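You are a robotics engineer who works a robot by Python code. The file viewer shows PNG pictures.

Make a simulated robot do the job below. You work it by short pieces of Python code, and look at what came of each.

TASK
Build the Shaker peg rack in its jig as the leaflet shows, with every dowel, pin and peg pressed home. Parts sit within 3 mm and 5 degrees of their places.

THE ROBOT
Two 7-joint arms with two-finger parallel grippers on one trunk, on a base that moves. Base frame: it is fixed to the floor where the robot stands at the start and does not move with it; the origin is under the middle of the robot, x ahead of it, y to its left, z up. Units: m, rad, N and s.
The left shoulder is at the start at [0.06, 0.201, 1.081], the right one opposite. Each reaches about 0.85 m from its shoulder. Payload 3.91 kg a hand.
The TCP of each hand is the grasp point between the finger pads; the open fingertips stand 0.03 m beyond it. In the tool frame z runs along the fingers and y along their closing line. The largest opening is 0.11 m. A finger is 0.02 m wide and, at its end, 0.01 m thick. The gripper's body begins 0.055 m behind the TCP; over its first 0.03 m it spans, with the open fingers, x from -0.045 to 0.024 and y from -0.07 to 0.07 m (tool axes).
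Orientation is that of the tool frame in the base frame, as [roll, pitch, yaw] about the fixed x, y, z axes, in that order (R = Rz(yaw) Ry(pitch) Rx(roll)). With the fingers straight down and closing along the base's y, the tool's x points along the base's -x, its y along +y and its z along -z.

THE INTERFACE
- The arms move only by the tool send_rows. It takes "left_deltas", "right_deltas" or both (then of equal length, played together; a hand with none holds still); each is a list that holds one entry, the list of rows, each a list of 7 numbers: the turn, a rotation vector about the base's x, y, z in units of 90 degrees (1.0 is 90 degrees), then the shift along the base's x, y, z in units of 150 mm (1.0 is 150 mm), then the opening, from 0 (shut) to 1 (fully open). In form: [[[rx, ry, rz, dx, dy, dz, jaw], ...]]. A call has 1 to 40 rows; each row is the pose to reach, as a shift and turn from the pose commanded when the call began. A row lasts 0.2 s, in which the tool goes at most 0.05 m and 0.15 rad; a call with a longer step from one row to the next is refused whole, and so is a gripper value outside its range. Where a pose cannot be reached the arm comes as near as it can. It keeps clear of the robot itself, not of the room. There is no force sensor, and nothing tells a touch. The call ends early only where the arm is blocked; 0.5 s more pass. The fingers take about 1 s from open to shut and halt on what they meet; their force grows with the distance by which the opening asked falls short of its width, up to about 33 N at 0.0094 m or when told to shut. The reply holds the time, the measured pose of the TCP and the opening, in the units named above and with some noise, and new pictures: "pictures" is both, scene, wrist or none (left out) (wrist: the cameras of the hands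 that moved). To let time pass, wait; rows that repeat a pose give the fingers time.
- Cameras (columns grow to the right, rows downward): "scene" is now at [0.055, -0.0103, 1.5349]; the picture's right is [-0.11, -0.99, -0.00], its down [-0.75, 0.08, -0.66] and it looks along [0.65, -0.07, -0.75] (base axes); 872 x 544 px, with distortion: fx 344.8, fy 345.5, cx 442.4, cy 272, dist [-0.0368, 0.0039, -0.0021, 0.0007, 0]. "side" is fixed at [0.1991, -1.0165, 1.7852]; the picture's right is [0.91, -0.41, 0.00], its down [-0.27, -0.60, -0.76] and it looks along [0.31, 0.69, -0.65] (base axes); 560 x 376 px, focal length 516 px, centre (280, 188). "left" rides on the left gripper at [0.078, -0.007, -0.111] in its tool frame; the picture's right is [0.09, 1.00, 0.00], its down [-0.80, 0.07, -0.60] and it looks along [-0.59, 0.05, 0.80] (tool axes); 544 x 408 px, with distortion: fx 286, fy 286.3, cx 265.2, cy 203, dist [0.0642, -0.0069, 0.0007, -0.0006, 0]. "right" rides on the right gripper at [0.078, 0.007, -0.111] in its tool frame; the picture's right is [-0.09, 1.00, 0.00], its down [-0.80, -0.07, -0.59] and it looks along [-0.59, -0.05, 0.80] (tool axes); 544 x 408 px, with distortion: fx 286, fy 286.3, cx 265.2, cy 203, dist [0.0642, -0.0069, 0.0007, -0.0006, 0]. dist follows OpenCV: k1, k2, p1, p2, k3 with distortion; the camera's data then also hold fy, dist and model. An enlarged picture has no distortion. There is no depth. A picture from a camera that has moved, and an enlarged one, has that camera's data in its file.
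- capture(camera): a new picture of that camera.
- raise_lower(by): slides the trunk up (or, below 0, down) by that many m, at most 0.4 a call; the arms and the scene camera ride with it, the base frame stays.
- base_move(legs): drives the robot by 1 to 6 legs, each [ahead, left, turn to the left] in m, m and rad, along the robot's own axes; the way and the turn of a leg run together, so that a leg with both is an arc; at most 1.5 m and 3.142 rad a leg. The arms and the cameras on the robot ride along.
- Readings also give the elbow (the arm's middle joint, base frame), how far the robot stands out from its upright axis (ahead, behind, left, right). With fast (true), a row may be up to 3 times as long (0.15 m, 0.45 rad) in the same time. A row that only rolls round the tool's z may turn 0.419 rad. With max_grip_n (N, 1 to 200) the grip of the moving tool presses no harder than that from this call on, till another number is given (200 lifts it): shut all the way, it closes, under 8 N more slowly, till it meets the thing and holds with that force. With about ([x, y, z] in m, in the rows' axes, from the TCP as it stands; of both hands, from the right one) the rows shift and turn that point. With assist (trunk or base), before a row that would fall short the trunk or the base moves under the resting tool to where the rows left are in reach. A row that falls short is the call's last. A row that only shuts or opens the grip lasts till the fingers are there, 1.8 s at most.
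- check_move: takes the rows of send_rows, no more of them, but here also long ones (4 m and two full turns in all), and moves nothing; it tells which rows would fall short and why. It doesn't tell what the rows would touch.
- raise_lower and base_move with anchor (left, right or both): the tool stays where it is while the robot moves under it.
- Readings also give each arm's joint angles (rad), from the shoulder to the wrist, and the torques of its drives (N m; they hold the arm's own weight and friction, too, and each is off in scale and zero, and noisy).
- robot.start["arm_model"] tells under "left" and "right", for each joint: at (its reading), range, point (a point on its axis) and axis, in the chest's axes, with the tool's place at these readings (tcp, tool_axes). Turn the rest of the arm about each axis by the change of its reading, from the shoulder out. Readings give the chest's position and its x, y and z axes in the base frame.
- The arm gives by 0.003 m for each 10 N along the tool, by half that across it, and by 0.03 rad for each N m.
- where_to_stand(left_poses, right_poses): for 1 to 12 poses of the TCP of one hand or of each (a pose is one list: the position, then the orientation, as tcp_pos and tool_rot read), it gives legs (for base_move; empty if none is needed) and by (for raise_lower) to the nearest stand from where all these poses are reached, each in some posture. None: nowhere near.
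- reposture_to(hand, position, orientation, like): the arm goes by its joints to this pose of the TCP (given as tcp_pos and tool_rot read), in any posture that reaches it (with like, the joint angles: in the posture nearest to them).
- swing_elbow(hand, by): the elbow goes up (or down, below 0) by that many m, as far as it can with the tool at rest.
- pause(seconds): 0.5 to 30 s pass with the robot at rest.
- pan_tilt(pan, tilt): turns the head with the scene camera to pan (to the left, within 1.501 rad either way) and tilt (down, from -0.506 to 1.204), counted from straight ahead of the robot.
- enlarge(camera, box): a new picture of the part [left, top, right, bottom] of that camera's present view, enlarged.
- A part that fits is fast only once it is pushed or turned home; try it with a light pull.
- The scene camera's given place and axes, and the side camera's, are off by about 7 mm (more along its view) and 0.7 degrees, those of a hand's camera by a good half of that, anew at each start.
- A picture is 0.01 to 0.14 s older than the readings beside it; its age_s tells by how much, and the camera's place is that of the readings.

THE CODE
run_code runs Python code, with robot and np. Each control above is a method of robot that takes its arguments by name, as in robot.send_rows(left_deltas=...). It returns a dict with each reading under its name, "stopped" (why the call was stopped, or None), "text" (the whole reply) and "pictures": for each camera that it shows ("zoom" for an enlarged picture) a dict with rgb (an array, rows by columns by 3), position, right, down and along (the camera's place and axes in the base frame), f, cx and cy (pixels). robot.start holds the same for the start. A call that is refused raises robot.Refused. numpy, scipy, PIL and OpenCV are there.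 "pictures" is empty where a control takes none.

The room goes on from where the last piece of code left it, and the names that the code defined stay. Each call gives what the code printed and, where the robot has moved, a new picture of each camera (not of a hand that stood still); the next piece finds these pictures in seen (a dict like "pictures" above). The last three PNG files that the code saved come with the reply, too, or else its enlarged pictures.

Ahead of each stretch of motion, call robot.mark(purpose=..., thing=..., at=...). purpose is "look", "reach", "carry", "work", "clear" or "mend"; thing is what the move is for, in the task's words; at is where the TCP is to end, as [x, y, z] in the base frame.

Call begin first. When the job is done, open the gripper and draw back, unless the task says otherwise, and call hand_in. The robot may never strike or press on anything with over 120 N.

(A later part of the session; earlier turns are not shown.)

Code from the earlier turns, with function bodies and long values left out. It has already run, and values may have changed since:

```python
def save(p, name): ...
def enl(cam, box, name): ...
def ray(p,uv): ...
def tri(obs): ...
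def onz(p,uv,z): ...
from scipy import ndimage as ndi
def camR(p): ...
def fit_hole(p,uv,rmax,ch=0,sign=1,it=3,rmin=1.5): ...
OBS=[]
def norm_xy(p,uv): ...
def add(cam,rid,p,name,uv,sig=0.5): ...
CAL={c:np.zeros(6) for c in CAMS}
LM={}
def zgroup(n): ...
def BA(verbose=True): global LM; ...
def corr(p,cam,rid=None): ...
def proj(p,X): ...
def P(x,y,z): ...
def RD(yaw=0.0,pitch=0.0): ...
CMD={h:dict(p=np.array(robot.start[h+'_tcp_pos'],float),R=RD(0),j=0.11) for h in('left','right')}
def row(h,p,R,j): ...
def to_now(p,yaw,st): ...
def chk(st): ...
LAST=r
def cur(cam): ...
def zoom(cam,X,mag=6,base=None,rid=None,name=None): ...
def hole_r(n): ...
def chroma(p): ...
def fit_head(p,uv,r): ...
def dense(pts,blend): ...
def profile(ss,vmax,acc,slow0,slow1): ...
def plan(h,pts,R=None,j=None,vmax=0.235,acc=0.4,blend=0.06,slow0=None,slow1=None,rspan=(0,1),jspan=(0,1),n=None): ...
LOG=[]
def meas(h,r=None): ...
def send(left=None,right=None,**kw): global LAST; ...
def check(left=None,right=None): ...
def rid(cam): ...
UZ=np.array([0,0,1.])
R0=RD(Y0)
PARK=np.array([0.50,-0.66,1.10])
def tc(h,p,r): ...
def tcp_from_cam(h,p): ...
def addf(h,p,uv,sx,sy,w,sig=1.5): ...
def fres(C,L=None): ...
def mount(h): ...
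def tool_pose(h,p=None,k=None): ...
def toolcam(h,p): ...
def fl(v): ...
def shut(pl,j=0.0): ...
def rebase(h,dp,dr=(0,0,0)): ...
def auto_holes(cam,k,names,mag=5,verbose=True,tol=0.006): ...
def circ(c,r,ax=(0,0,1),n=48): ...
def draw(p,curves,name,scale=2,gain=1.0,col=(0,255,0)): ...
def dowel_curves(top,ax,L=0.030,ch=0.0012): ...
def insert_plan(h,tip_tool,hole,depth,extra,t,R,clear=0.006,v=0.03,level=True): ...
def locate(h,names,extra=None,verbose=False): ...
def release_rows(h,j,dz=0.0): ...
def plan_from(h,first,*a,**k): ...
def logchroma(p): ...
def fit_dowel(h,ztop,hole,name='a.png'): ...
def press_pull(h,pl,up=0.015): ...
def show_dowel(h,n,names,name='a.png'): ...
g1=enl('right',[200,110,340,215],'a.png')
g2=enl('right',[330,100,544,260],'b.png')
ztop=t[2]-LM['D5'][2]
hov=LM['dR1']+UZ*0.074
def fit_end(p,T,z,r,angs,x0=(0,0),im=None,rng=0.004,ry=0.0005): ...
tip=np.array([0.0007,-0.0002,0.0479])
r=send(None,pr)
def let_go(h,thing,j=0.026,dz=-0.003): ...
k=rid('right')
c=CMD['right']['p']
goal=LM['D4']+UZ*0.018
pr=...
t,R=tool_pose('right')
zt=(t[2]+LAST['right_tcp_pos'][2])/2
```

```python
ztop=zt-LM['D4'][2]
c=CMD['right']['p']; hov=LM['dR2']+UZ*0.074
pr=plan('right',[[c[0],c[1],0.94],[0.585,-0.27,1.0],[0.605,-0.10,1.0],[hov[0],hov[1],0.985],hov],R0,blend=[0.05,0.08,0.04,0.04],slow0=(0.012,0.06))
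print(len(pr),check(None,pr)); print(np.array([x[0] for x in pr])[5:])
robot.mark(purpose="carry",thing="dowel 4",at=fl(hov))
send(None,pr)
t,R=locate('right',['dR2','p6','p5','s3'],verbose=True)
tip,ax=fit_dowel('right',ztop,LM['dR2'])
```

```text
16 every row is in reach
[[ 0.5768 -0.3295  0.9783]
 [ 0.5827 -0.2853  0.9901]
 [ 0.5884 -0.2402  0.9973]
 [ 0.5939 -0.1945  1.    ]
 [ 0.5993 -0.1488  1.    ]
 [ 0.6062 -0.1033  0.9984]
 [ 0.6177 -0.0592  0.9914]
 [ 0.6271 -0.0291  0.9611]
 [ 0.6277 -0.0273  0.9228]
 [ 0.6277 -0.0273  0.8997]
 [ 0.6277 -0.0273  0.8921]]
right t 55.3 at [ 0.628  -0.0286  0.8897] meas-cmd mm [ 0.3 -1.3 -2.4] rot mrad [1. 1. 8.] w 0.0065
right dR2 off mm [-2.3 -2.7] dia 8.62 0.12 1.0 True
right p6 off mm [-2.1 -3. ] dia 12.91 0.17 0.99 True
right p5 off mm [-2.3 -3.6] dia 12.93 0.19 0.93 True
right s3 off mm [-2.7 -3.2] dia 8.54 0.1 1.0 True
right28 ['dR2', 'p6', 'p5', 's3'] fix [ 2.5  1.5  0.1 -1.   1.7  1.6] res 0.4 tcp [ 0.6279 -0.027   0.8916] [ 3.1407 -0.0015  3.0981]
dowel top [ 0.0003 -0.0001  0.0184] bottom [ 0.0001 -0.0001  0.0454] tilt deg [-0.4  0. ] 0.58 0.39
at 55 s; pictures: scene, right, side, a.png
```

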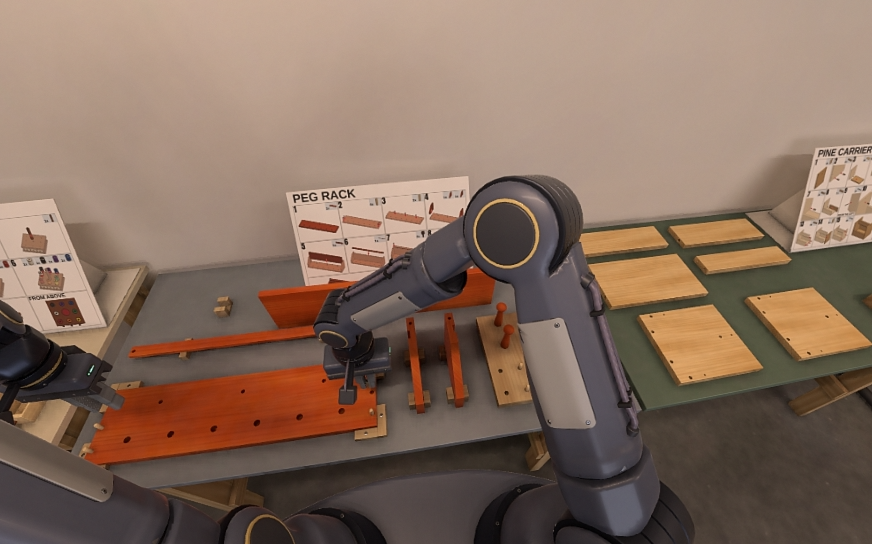

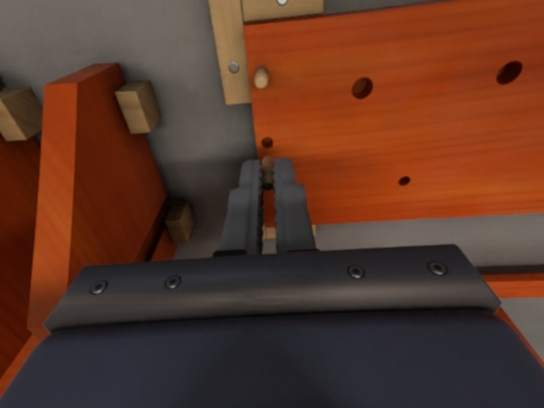

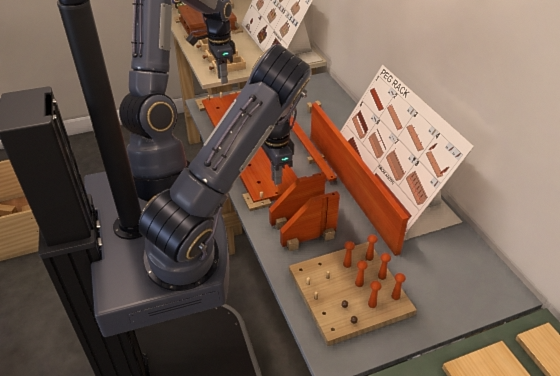

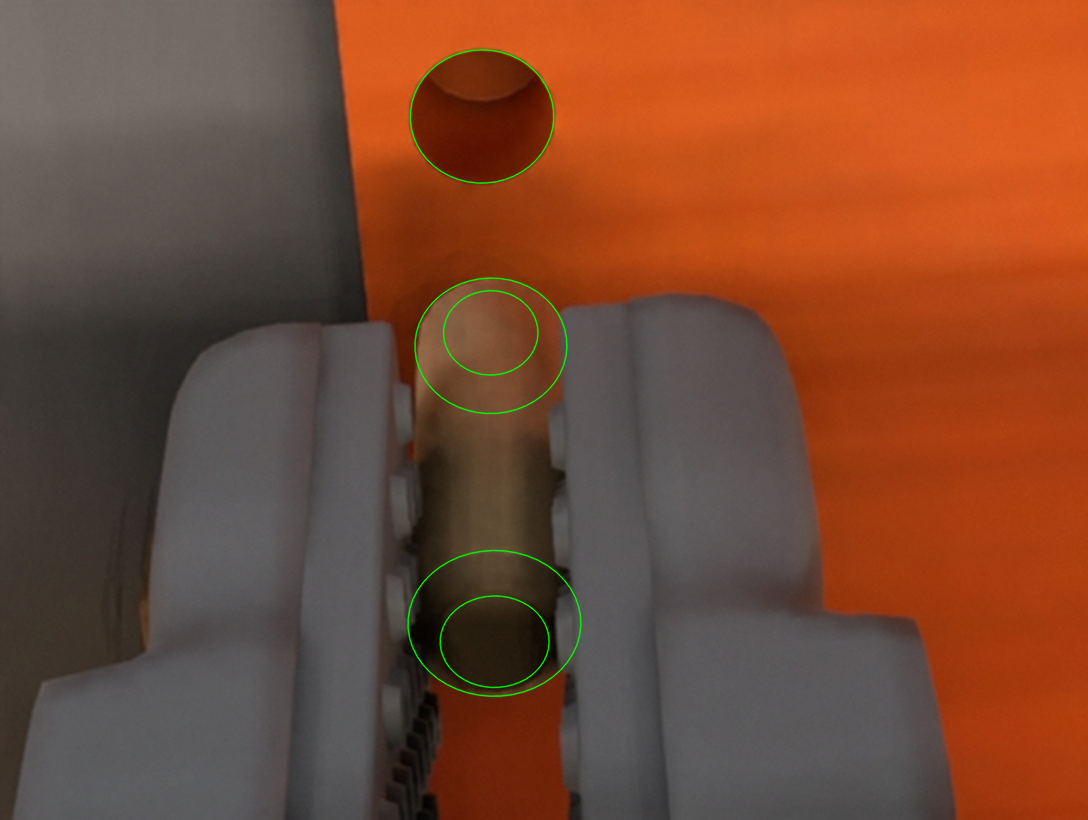

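```python
pr=press_pull('right',insert_plan('right',tip,LM['dR2'],0.012,0.013,t,R),up=0.014)
robot.mark(purpose="work",thing="dowel 4, pressed home and tried with a light pull",at=fl(LM['dR2']+UZ*0.034))
r=send(None,pr); print(r['right_joint torques'],LOG[-2]['right_joint torques'])
show_dowel('right','dR2',['p6','p5','s3'])
n0=len(OBS); auto_holes('scene',rid('scene'),['p1','p2','p3','p4','p5','s1','s2','tA','rL']); del OBS[n0:]
```

```text
tip to hole mm [ -0.2  -0.3 -26.7]
right t 57.9 at [ 0.6262 -0.0282  0.8518] meas-cmd mm [-1.3 -0.6 -2.6] rot mrad [-2. -2.  8.] w 0.0065
[-4.73, -16.61, 2.94, -3.45, 0.15, 0.22, 0.08] [-4.34, -14.99, 2.37, -4.61, -0.04, -0.05, 0.12]
right29 ['p6', 's3'] fix [ 1.  -0.1  2.5  1.1  0.4 -2.1] res 1.1 tcp [ 0.6275 -0.0275  0.8508] [-3.1376  0.0006  3.0983]
stands proud mm 18.6
scene p1 off mm [-0.6 -0.2] dia 12.84 0.09 1.0 True
scene p2 off mm [-0.4  0.1] dia 12.85 0.08 1.0 True
scene p3 off mm [-0.1  0.4] dia 12.88 0.07 1.0 True
scene p4 off mm [0.  0.4] dia 12.93 0.07 1.0 True
scene p5 off mm [0.3 0.4] dia 12.94 0.06 1.0 True
scene s1 off mm [-0.4 -0.1] dia 8.45 0.06 1.0 True
scene s2 off mm [0.1 0.4] dia 8.49 0.04 1.0 True
scene tA off mm [ 6.  -3.5] dia 8.94 2.07 0.97 False
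scene rL off mm [0.1 0.1] dia 7.71 0.06 1.0 True
at 58 s; pictures: scene, right, side, a.png
```

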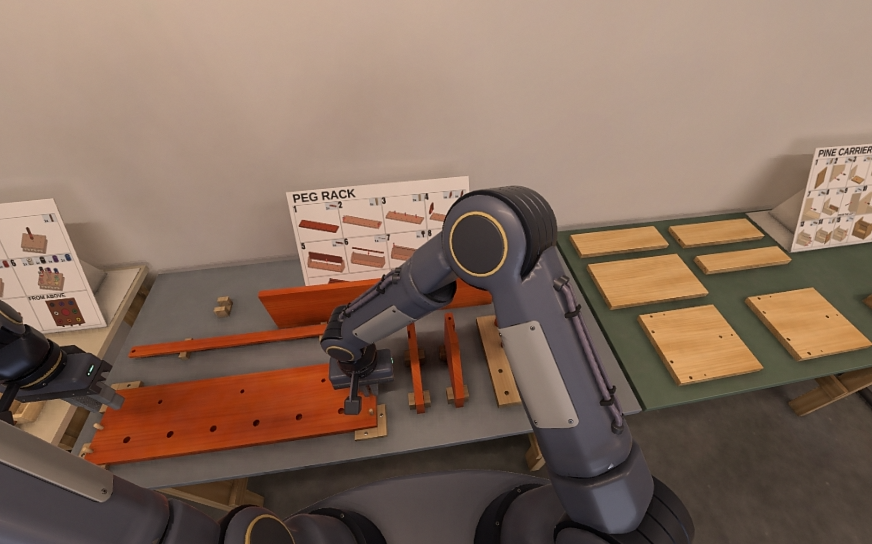

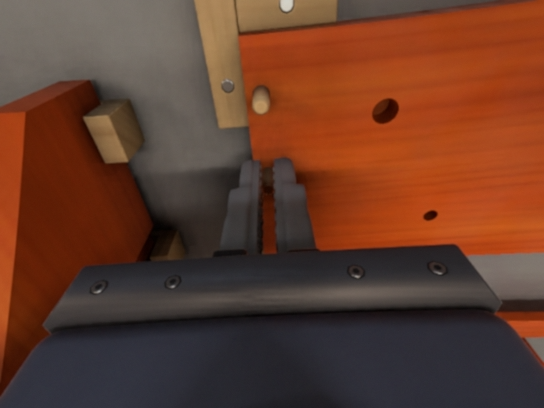

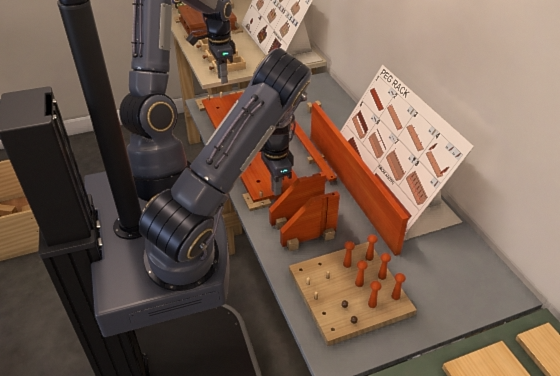

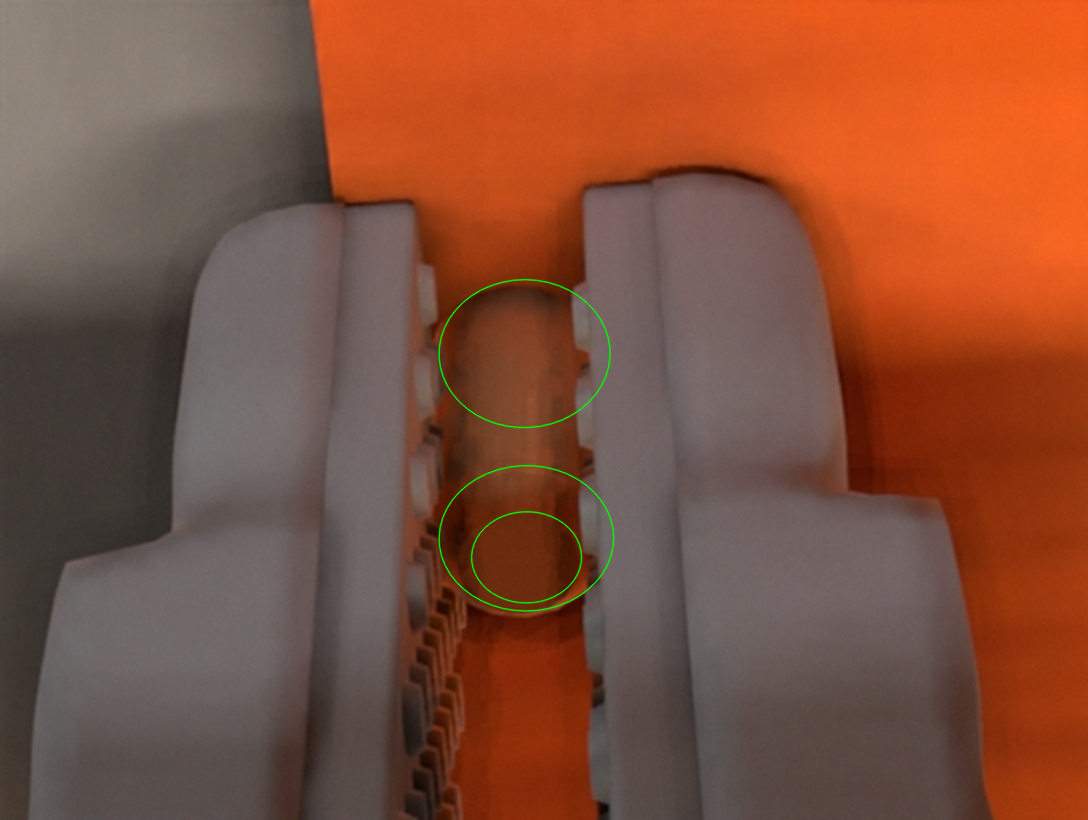

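```python
OBS[:]=[o for o in OBS if o['rid'] not in('right29',)]
let_go('right','dowel 4',dz=-0.002)
rebase('right',(-0.6,-0.8,-0.8),(0,0,7))
c=CMD['right']['p']; goal=LM['D3']+UZ*0.018
pr=plan('right',[[c[0],c[1],0.985],[0.59,-0.24,0.985],[goal[0],goal[1],0.94],goal],R0,blend=[0.05,0.08,0.045],slow1=(0.015,0.06))
print(len(pr),check(None,pr))
robot.mark(purpose="reach",thing="dowel 5",at=fl(goal))
send(None,shut(pr))
t,R=tool_pose('right'); zt=(t[2]+LAST['right_tcp_pos'][2]+goal[2])/3; print(t,zt)
assert 0.005<LAST['right_gripper_width']<0.009
ztop=zt-LM['D3'][2]
c=CMD['right']['p']; hov=LM['s3']+UZ*0.074
pr=plan('right',[[c[0],c[1],0.955],[0.585,-0.25,1.005],[0.625,-0.08,1.005],[hov[0],hov[1],0.96],hov],R0,blend=[0.05,0.07,0.07,0.045],slow0=(0.012,0.06))
print(len(pr),check(None,pr))
robot.mark(purpose="carry",thing="dowel 5",at=fl(hov))
send(None,pr)
t,R=locate('right',['s3','p6','p5','p4','s2'],verbose=True)
tip,ax=fit_dowel('right',ztop,LM['s3'])
```

```text
right t 58.8 at [ 0.6265 -0.0269  0.8512] meas-cmd mm [-1.   0.7 -1.2] rot mrad [-2. -2.  8.] w 0.0256
16 every row is in reach
right t 63.6 at [ 0.5647 -0.3919  0.8581] meas-cmd mm [0.3 0.8 0.9] rot mrad [-2. -3. -3.] w 0.0068
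[ 0.5633 -0.393   0.8597] 0.8583371076897138
17 every row is in reach
right t 67.5 at [0.6764 0.0738 0.8928] meas-cmd mm [3.1 1.4 0.7] rot mrad [-2. -3. -3.] w 0.0068
right s3 off mm [-1.8 -1. ] dia 8.59 0.12 1.0 True
right p6 off mm [-1.2 -0.5] dia 12.81 0.17 0.93 True
right s2 off mm [-1.5 -2. ] dia 8.54 0.13 1.0 True
right32 ['s3', 'p6', 's2'] fix [ 1.1  1.4 -0.5 -0.9  0.3 -1.6] res 1.2 tcp [0.6763 0.0737 0.894 ] [-3.1408  0.0022  3.09  ]
dowel top [ 0.0022 -0.0002  0.0207] bottom [ 0.0015 -0.0002  0.0477] tilt deg [-1.5  0. ] 0.07 0.25
at 67 s; pictures: scene, right, side, a.png
```

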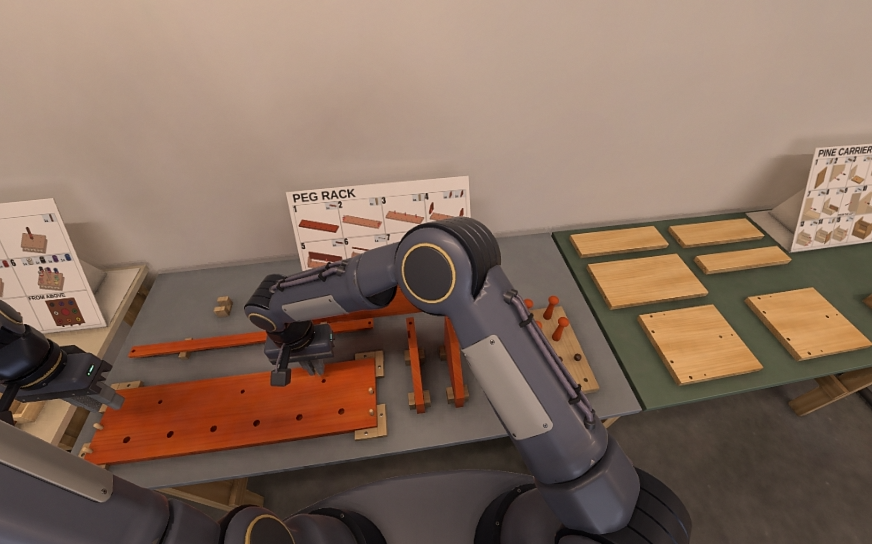

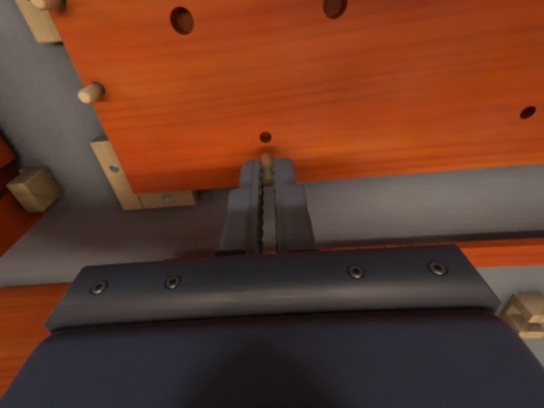

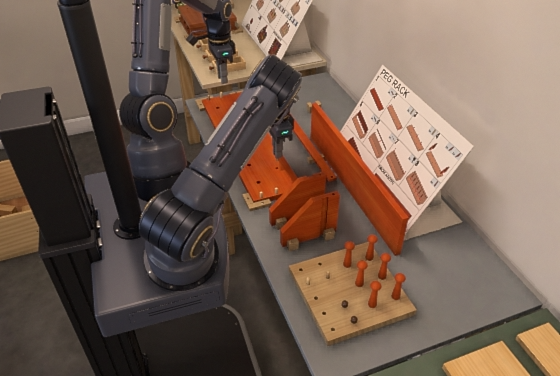

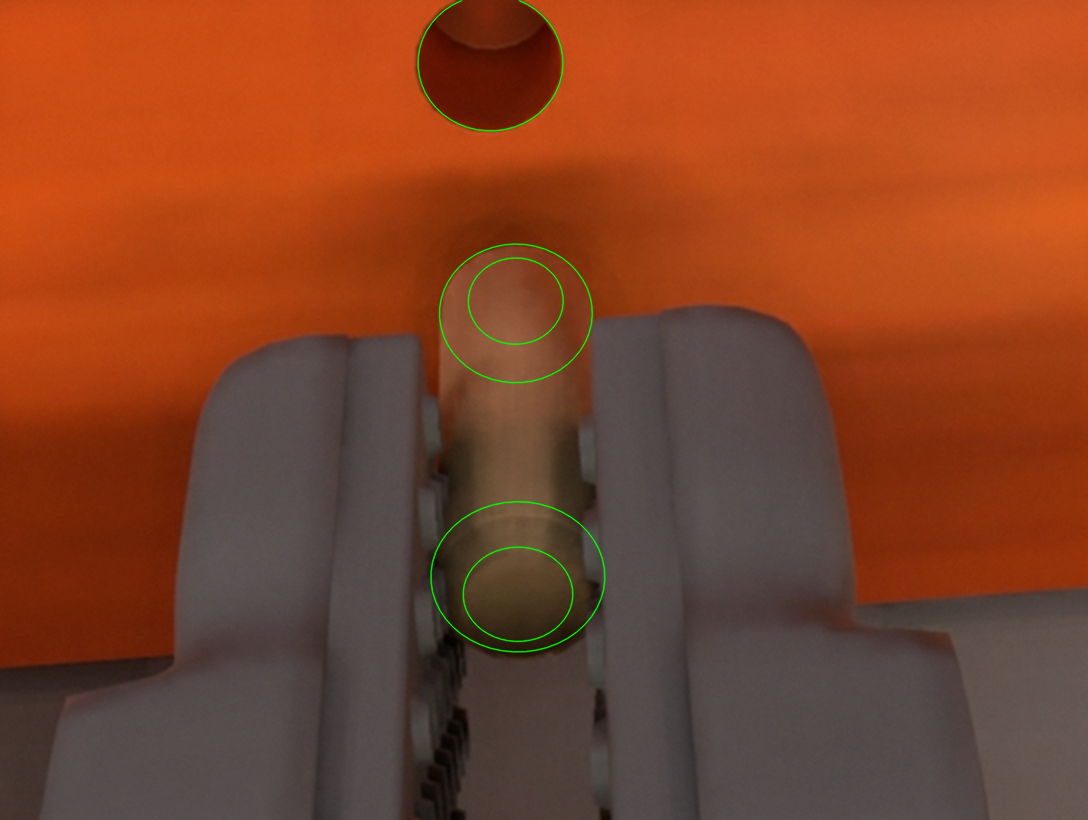

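```python
pr=press_pull('right',insert_plan('right',tip,LM['s3'],0.012,0.014,t,R),up=0.0145)
robot.mark(purpose="work",thing="dowel 5, pressed home and tried with a light pull",at=fl(LM['s3']+UZ*0.035))
r=send(None,pr); print(r['right_joint torques'],LOG[-2]['right_joint torques'])
show_dowel('right','s3',['p6','p5','s2'])
```

```text
tip to hole mm [ -1.5  -1.2 -26.8]
right t 70.5 at [0.6739 0.0721 0.8504] meas-cmd mm [ 2.1  0.9 -3.4] rot mrad [ -4. -11.   1.] w 0.0068
[-5.73, -21.06, 4.05, -4.24, 0.57, 0.33, 0.11] [-4.85, -18.34, 2.83, -5.22, 0.09, 0.14, 0.02]
right33 ['p6', 'p5'] fix [ 1.   0.4  1.7 -0.8  1.1 -0.4] res 0.3 tcp [0.6745 0.0724 0.8516] [-3.1412  0.0071  3.0896]
stands proud mm 20.1
at 70 s; pictures: scene, right, side, a.png
```

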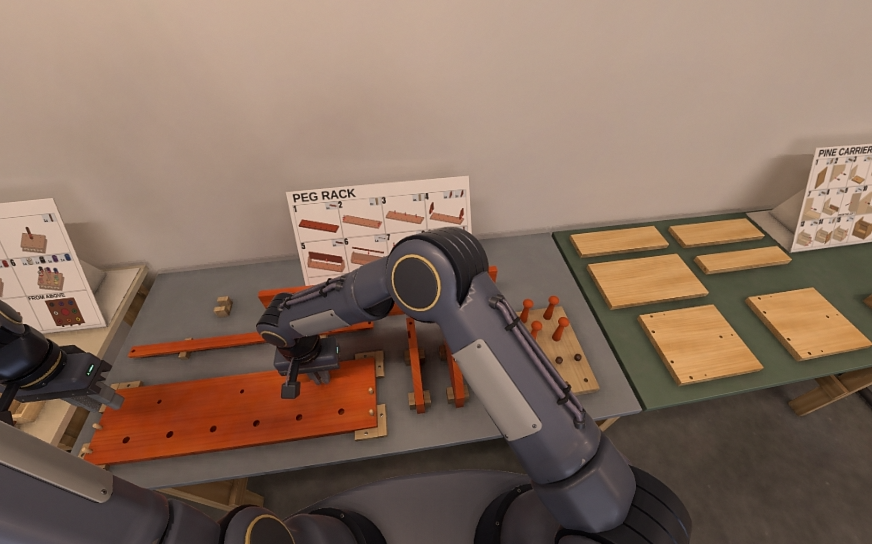

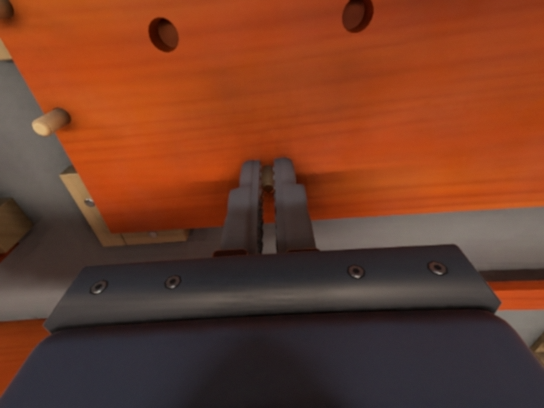

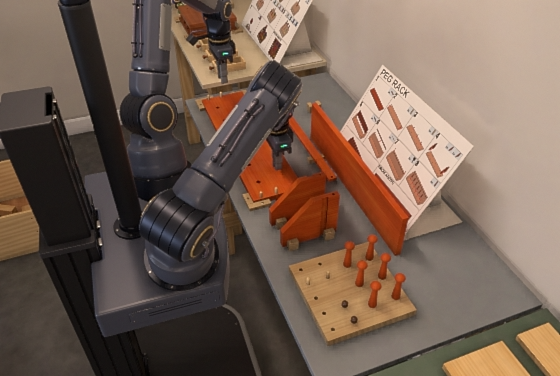

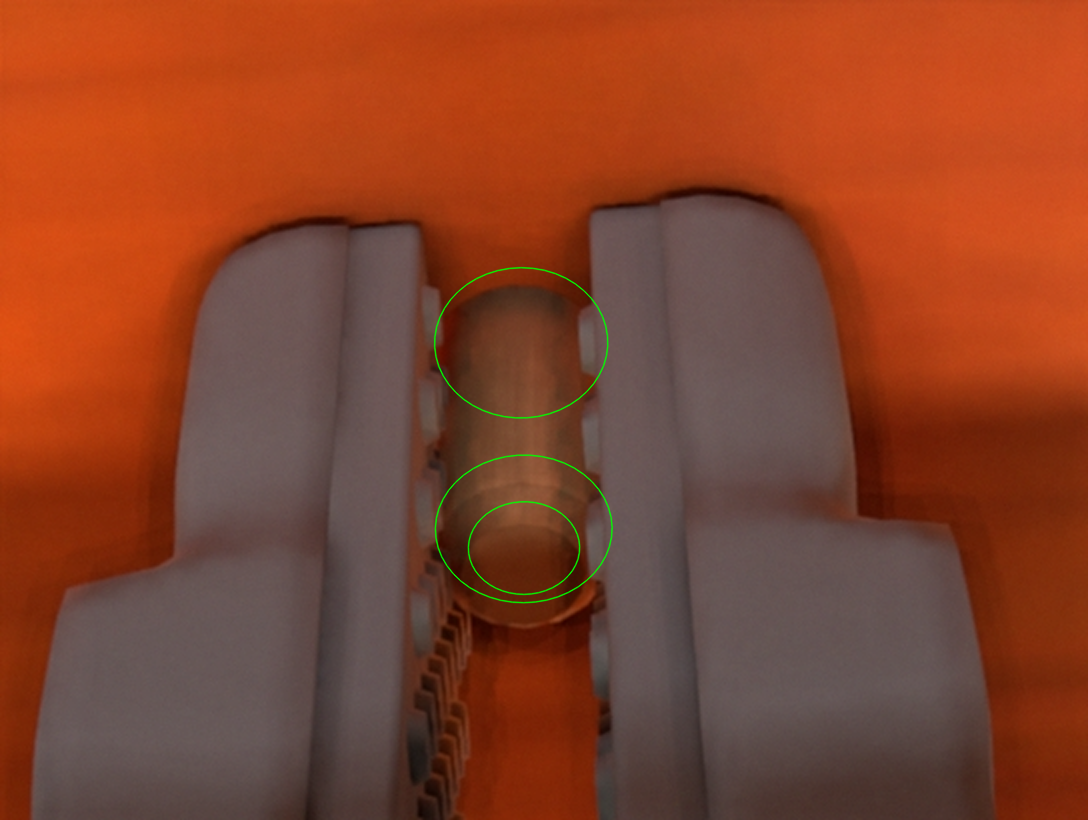

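```python
OBS[:]=[o for o in OBS if o['rid'] not in('right33',)]
let_go('right','dowel 5',dz=-0.002)
show_dowel('right','s3',['p6','p5','s2'])
c=CMD['right']['p']
pr=plan('right',[[c[0],c[1],1.0],[0.60,-0.25,1.05],PARK],R0,blend=[0.07,0.15])
goal=LM['D2']+UZ*0.018
pl=plan('left',[[0.60,0.05,0.99],[0.575,-0.2,0.975],[goal[0],goal[1],0.955],goal],R0,blend=[0.1,0.07,0.05],slow1=(0.015,0.06))
pl=[(CMD['left']['p'],CMD['left']['R'],CMD['left']['j'])]*3+pl
print(len(pl),len(pr),check(pl,pr))
for a,b in zip(pl,pr+[pr[-1]]*20): print(a[0],b[0],round(np.linalg.norm(a[0]-b[0]),3))
```

```text
right t 71.8 at [0.6727 0.0722 0.8524] meas-cmd mm [0.9 1.  0.6] rot mrad [-0.  2.  1.] w 0.0257
right34 ['p6', 'p5'] fix [ 1.1  1.9 -0.8 -0.9  0.9 -0.2] res 0.4 tcp [0.6729 0.0727 0.8531] [ 3.1414 -0.0022  3.0902]
stands proud mm 18.7
25 22 every row is in reach
[0.63 0.4  0.98] [0.6718 0.0712 0.8597] 0.353
[0.63 0.4  0.98] [0.6718 0.0712 0.8831] 0.345
[0.63 0.4  0.98] [0.6718 0.0712 0.9222] 0.336
[0.6294 0.3925 0.9802] [0.6703 0.0646 0.9678] 0.331
[0.6274 0.37   0.9809] [0.6635 0.0343 1.001 ] 0.338
[0.6242 0.3324 0.9819] [ 0.6538 -0.0094  1.0125] 0.344
[0.6203 0.287  0.9832] [ 0.6438 -0.0542  1.0195] 0.344
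[0.6164 0.2416 0.9845] [ 0.6337 -0.099   1.0265] 0.344
[0.6125 0.1962 0.9858] [ 0.6237 -0.1438  1.0334] 0.343
[0.6086 0.1507 0.9871] [ 0.6135 -0.1887  1.04  ] 0.344
[0.6047 0.1053 0.988 ] [ 0.6031 -0.2335  1.0465] 0.344
[0.6006 0.0599 0.9879] [ 0.5926 -0.2783  1.0527] 0.344
[0.5963 0.0144 0.987 ] [ 0.582  -0.3232  1.0586] 0.345
[ 0.5919 -0.0309  0.9851] [ 0.5712 -0.368   1.0643] 0.347
[ 0.5874 -0.0762  0.9824] [ 0.5603 -0.4128  1.0699] 0.349
[ 0.5828 -0.1216  0.9797] [ 0.5494 -0.4577  1.0753] 0.351
[ 0.5785 -0.1669  0.9766] [ 0.5384 -0.5025  1.0808] 0.354
[ 0.5748 -0.2121  0.9725] [ 0.5275 -0.5473  1.0863] 0.357
[ 0.5718 -0.2574  0.9672] [ 0.5166 -0.5921  1.0917] 0.361
[ 0.5692 -0.3025  0.9611] [ 0.5074 -0.6298  1.0963] 0.36
[ 0.5671 -0.3404  0.9385] [ 0.5018 -0.6524  1.0991] 0.357
[ 0.5666 -0.3486  0.9008] [ 0.5  -0.66  1.1 ] 0.376
[ 0.5666 -0.3486  0.8768] [ 0.5  -0.66  1.1 ] 0.389
[ 0.5666 -0.3486  0.8643] [ 0.5  -0.66  1.1 ] 0.396
[ 0.5666 -0.3486  0.8572] [ 0.5  -0.66  1.1 ] 0.4
at 72 s; pictures: scene, right, side, a.png
```

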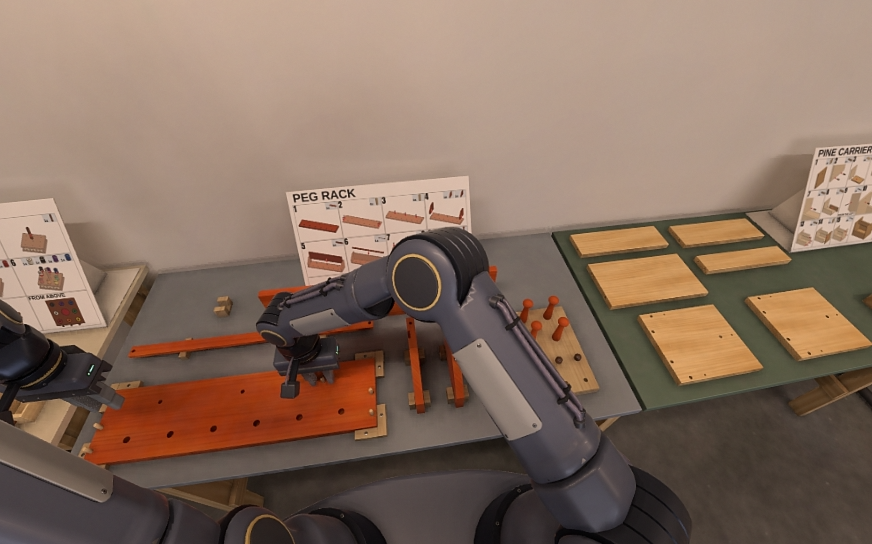

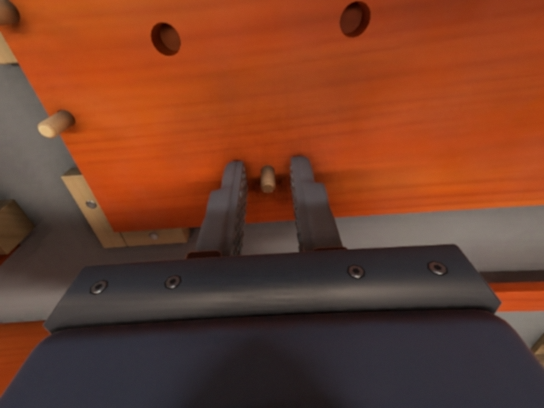

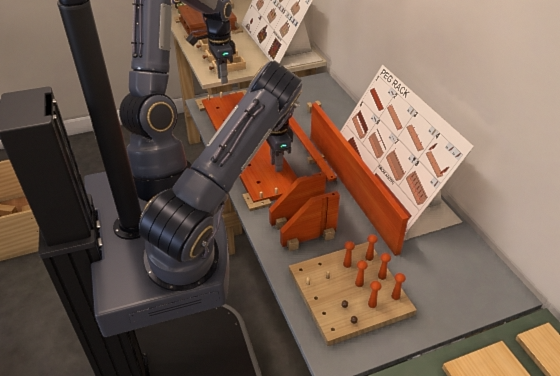

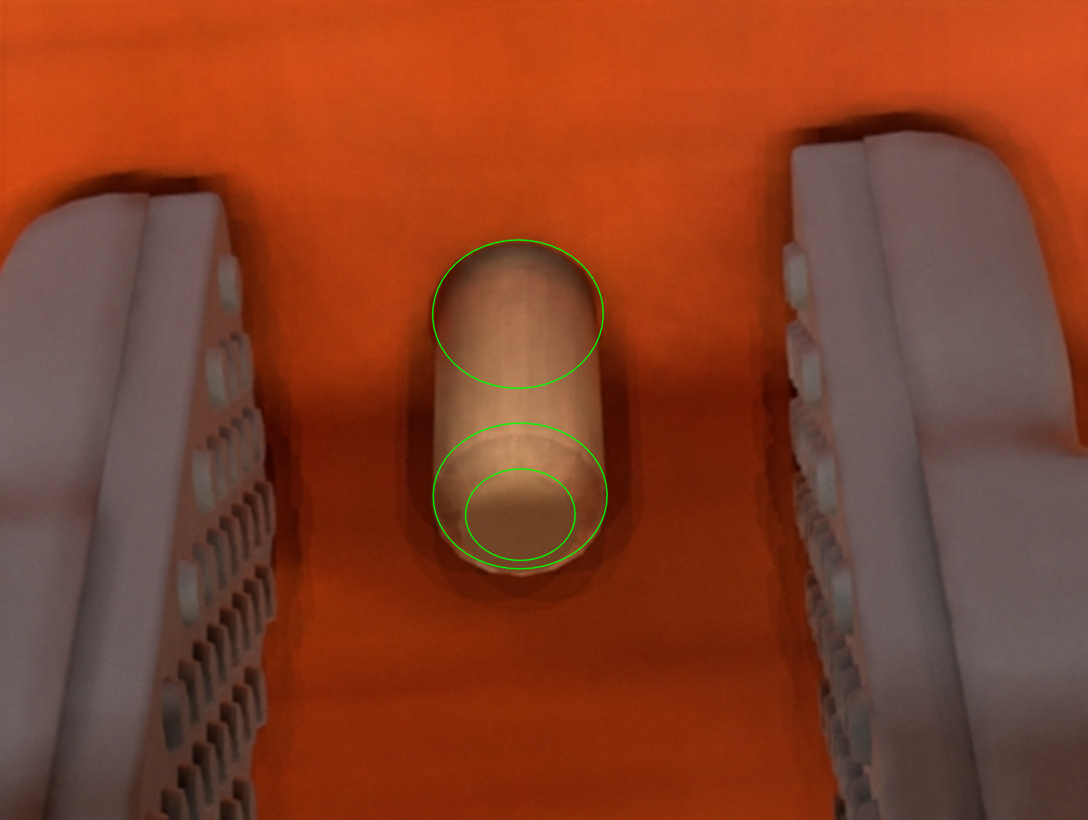

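```python
robot.mark(purpose="reach",thing="dowel 6",at=fl(goal))
send(shut(pl),pr)
t,R=tool_pose('left'); zt=(t[2]+LAST['left_tcp_pos'][2]+goal[2])/3; print(t,zt)
assert 0.005<LAST['left_gripper_width']<0.009
ztop=zt-LM['D2'][2]
c=CMD['left']['p']; hov=LM['s1']+UZ*0.074
pl=plan('left',[[c[0],c[1],0.97],[0.585,-0.15,0.99],[0.63,0.1,0.98],[hov[0],hov[1],0.95],hov],R0,blend=[0.05,0.07,0.1,0.045],slow0=(0.012,0.06))
print(len(pl),check(pl))
robot.mark(purpose="carry",thing="dowel 6",at=fl(hov))
send(pl)
t,R=locate('left',['s1','p1','p2','s2'],verbose=True)
tip,ax=fit_dowel('left',ztop,LM['s1'])
```

```text
left t 78.4 at [ 0.568  -0.3495  0.8572] meas-cmd mm [ 1.4 -0.9  0. ] rot mrad [4. 1. 2.] w 0.0064
right t 78.4 at [ 0.4983 -0.6598  1.1   ] meas-cmd mm [-1.7  0.2  0. ] rot mrad [3. 4. 1.] w 0.0257
[ 0.5691 -0.3495  0.8556] 0.8566600073234502
23 every row is in reach
left t 83.4 at [0.6899 0.411  0.8911] meas-cmd mm [-0.7 -0.8 -1. ] rot mrad [-1.  2.  1.] w 0.0064
left s1 off mm [-1.   0.2] dia 8.60 0.15 0.99 True
left p1 off mm [-2.1 -0.2] dia 14.35 2.22 0.78 False
left36 ['s1'] fix [-0.2  0.7  0.2 -0.7 -0.2 -0.1] res 0.1 tcp [0.6908 0.4118 0.8913] [-3.1413  0.002   3.0957]
dowel top [ 0.0013 -0.0002  0.019 ] bottom [ 0.0014 -0.0001  0.046 ] tilt deg [0.2 0.2] 0.54 0.5
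at 83 s; pictures: scene, right, left, side, a.png
```

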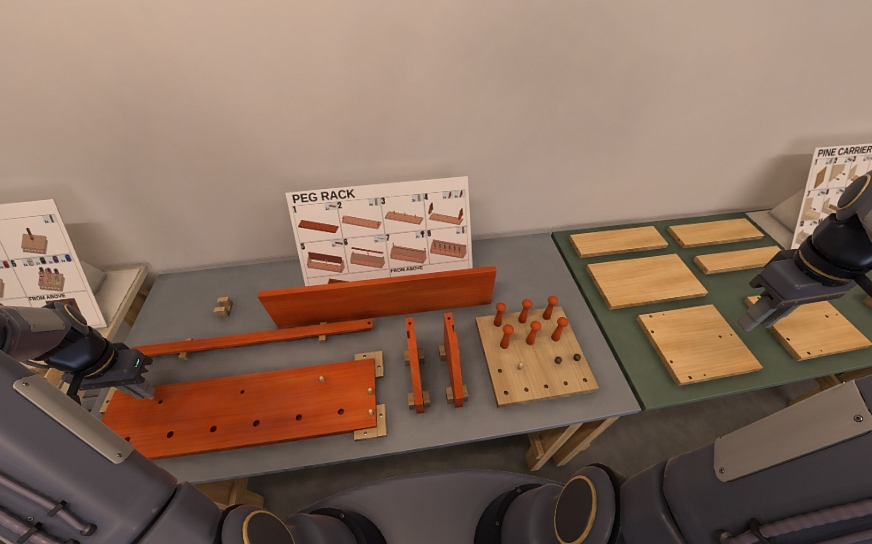

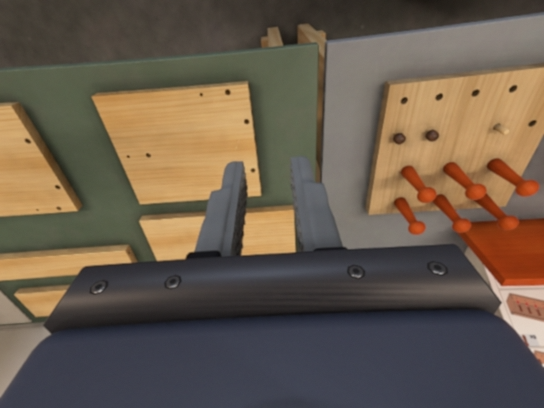

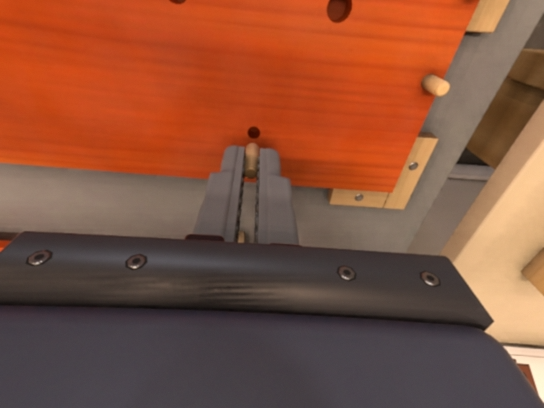

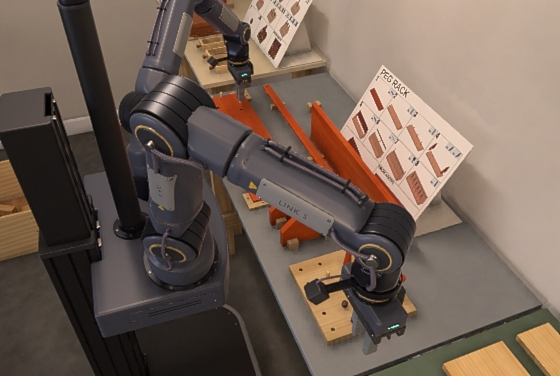

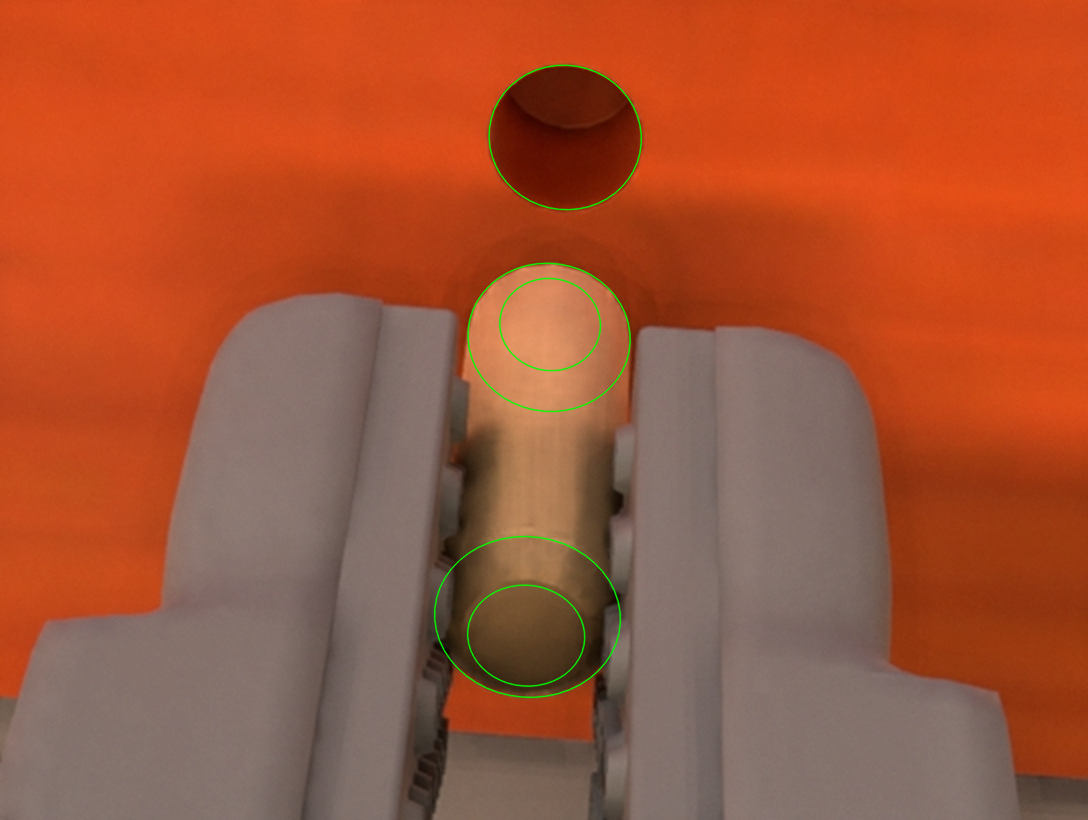

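```python
pl=press_pull('left',insert_plan('left',tip,LM['s1'],0.012,0.014,t,R),up=0.0145)
robot.mark(purpose="work",thing="dowel 6, pressed home and tried with a light pull",at=fl(LM['s1']+UZ*0.034))
r=send(pl); print(r['left_joint torques'],LOG[-2]['left_joint torques'])
show_dowel('left','s1',['p1','p2'])
OBS[:]=[o for o in OBS if o['rid']!=rid('left')]
```

```text
tip to hole mm [  1.1   0.1 -25.8]
left t 86.2 at [0.6914 0.4123 0.8521] meas-cmd mm [-0.3  0.4 -2.7] rot mrad [ 1. -5. -0.] w 0.0064
[-3.89, -19.09, -0.38, -5.53, -0.35, 0.51, -0.03] [-4.15, -16.16, 0.72, -4.81, -0.01, 0.0, -0.04]
no landmarks
stands proud mm 19.3
at 86 s; pictures: scene, left, side, a.png
```

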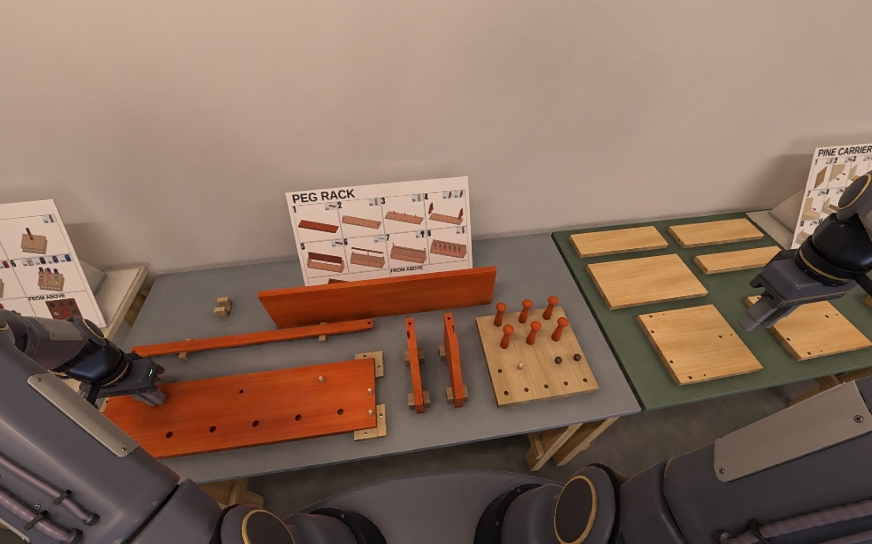

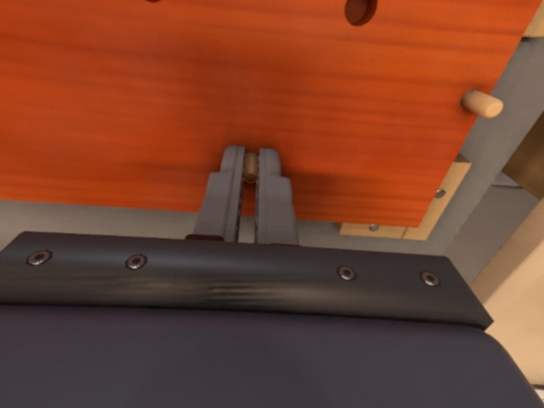

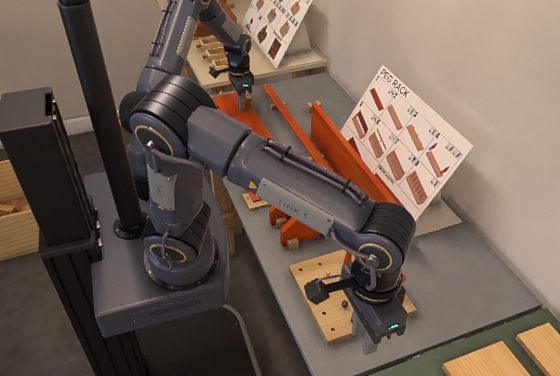

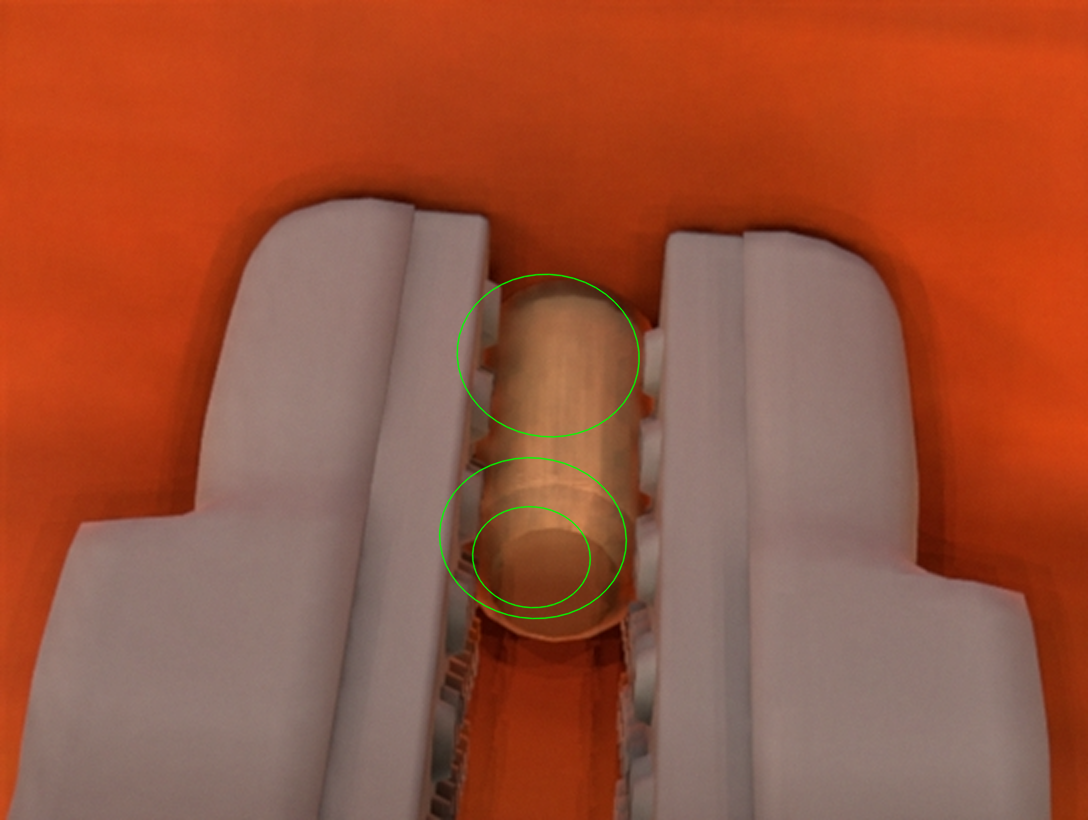

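```python
let_go('left','dowel 6',dz=-0.002)
show_dowel('left','s1',['p1','p2'])
k=rid('scene'); n0=len(OBS); auto_holes('scene',k,['p2','p3','p4','s2','rR']); del OBS[n0:]
p=zoom('scene',LM['s1']+UZ*0.01,14); draw(p,[(corr(p,'scene'),c) for c in dowel_curves(LM['s1']+UZ*0.018,[0,0,-1],ch=0.0015)[:2]],'b.png',scale=1,gain=1.3)
p=zoom('left',LM['dL2']+UZ*0.01,5); q=corr(p,'left',rid('left')); draw(p,[(q,c) for c in dowel_curves(LM['dL2']+UZ*0.018,[0,0,-1],ch=0.0015)[:2]+[circ(LM['dL2'],0.00425)]],'c.png')
```

```text
left t 87.1 at [0.6913 0.4128 0.8524] meas-cmd mm [-0.4  0.9 -0.4] rot mrad [-1. -2.  1.] w 0.0257
no landmarks
stands proud mm 16.6
scene p2 off mm [-0.7  0.3] dia 12.89 0.09 1.0 True
scene p3 off mm [-0.7  0.3] dia 12.89 0.07 1.0 True
scene p4 off mm [-0.7  0.3] dia 12.90 0.06 1.0 True
scene s2 off mm [-0.7  0.3] dia 8.48 0.04 1.0 True
scene rR off mm [ 0.1 -0. ] dia 7.79 0.04 1.0 True
at 87 s; pictures: scene, left, side, a.png, b.png, c.png
```

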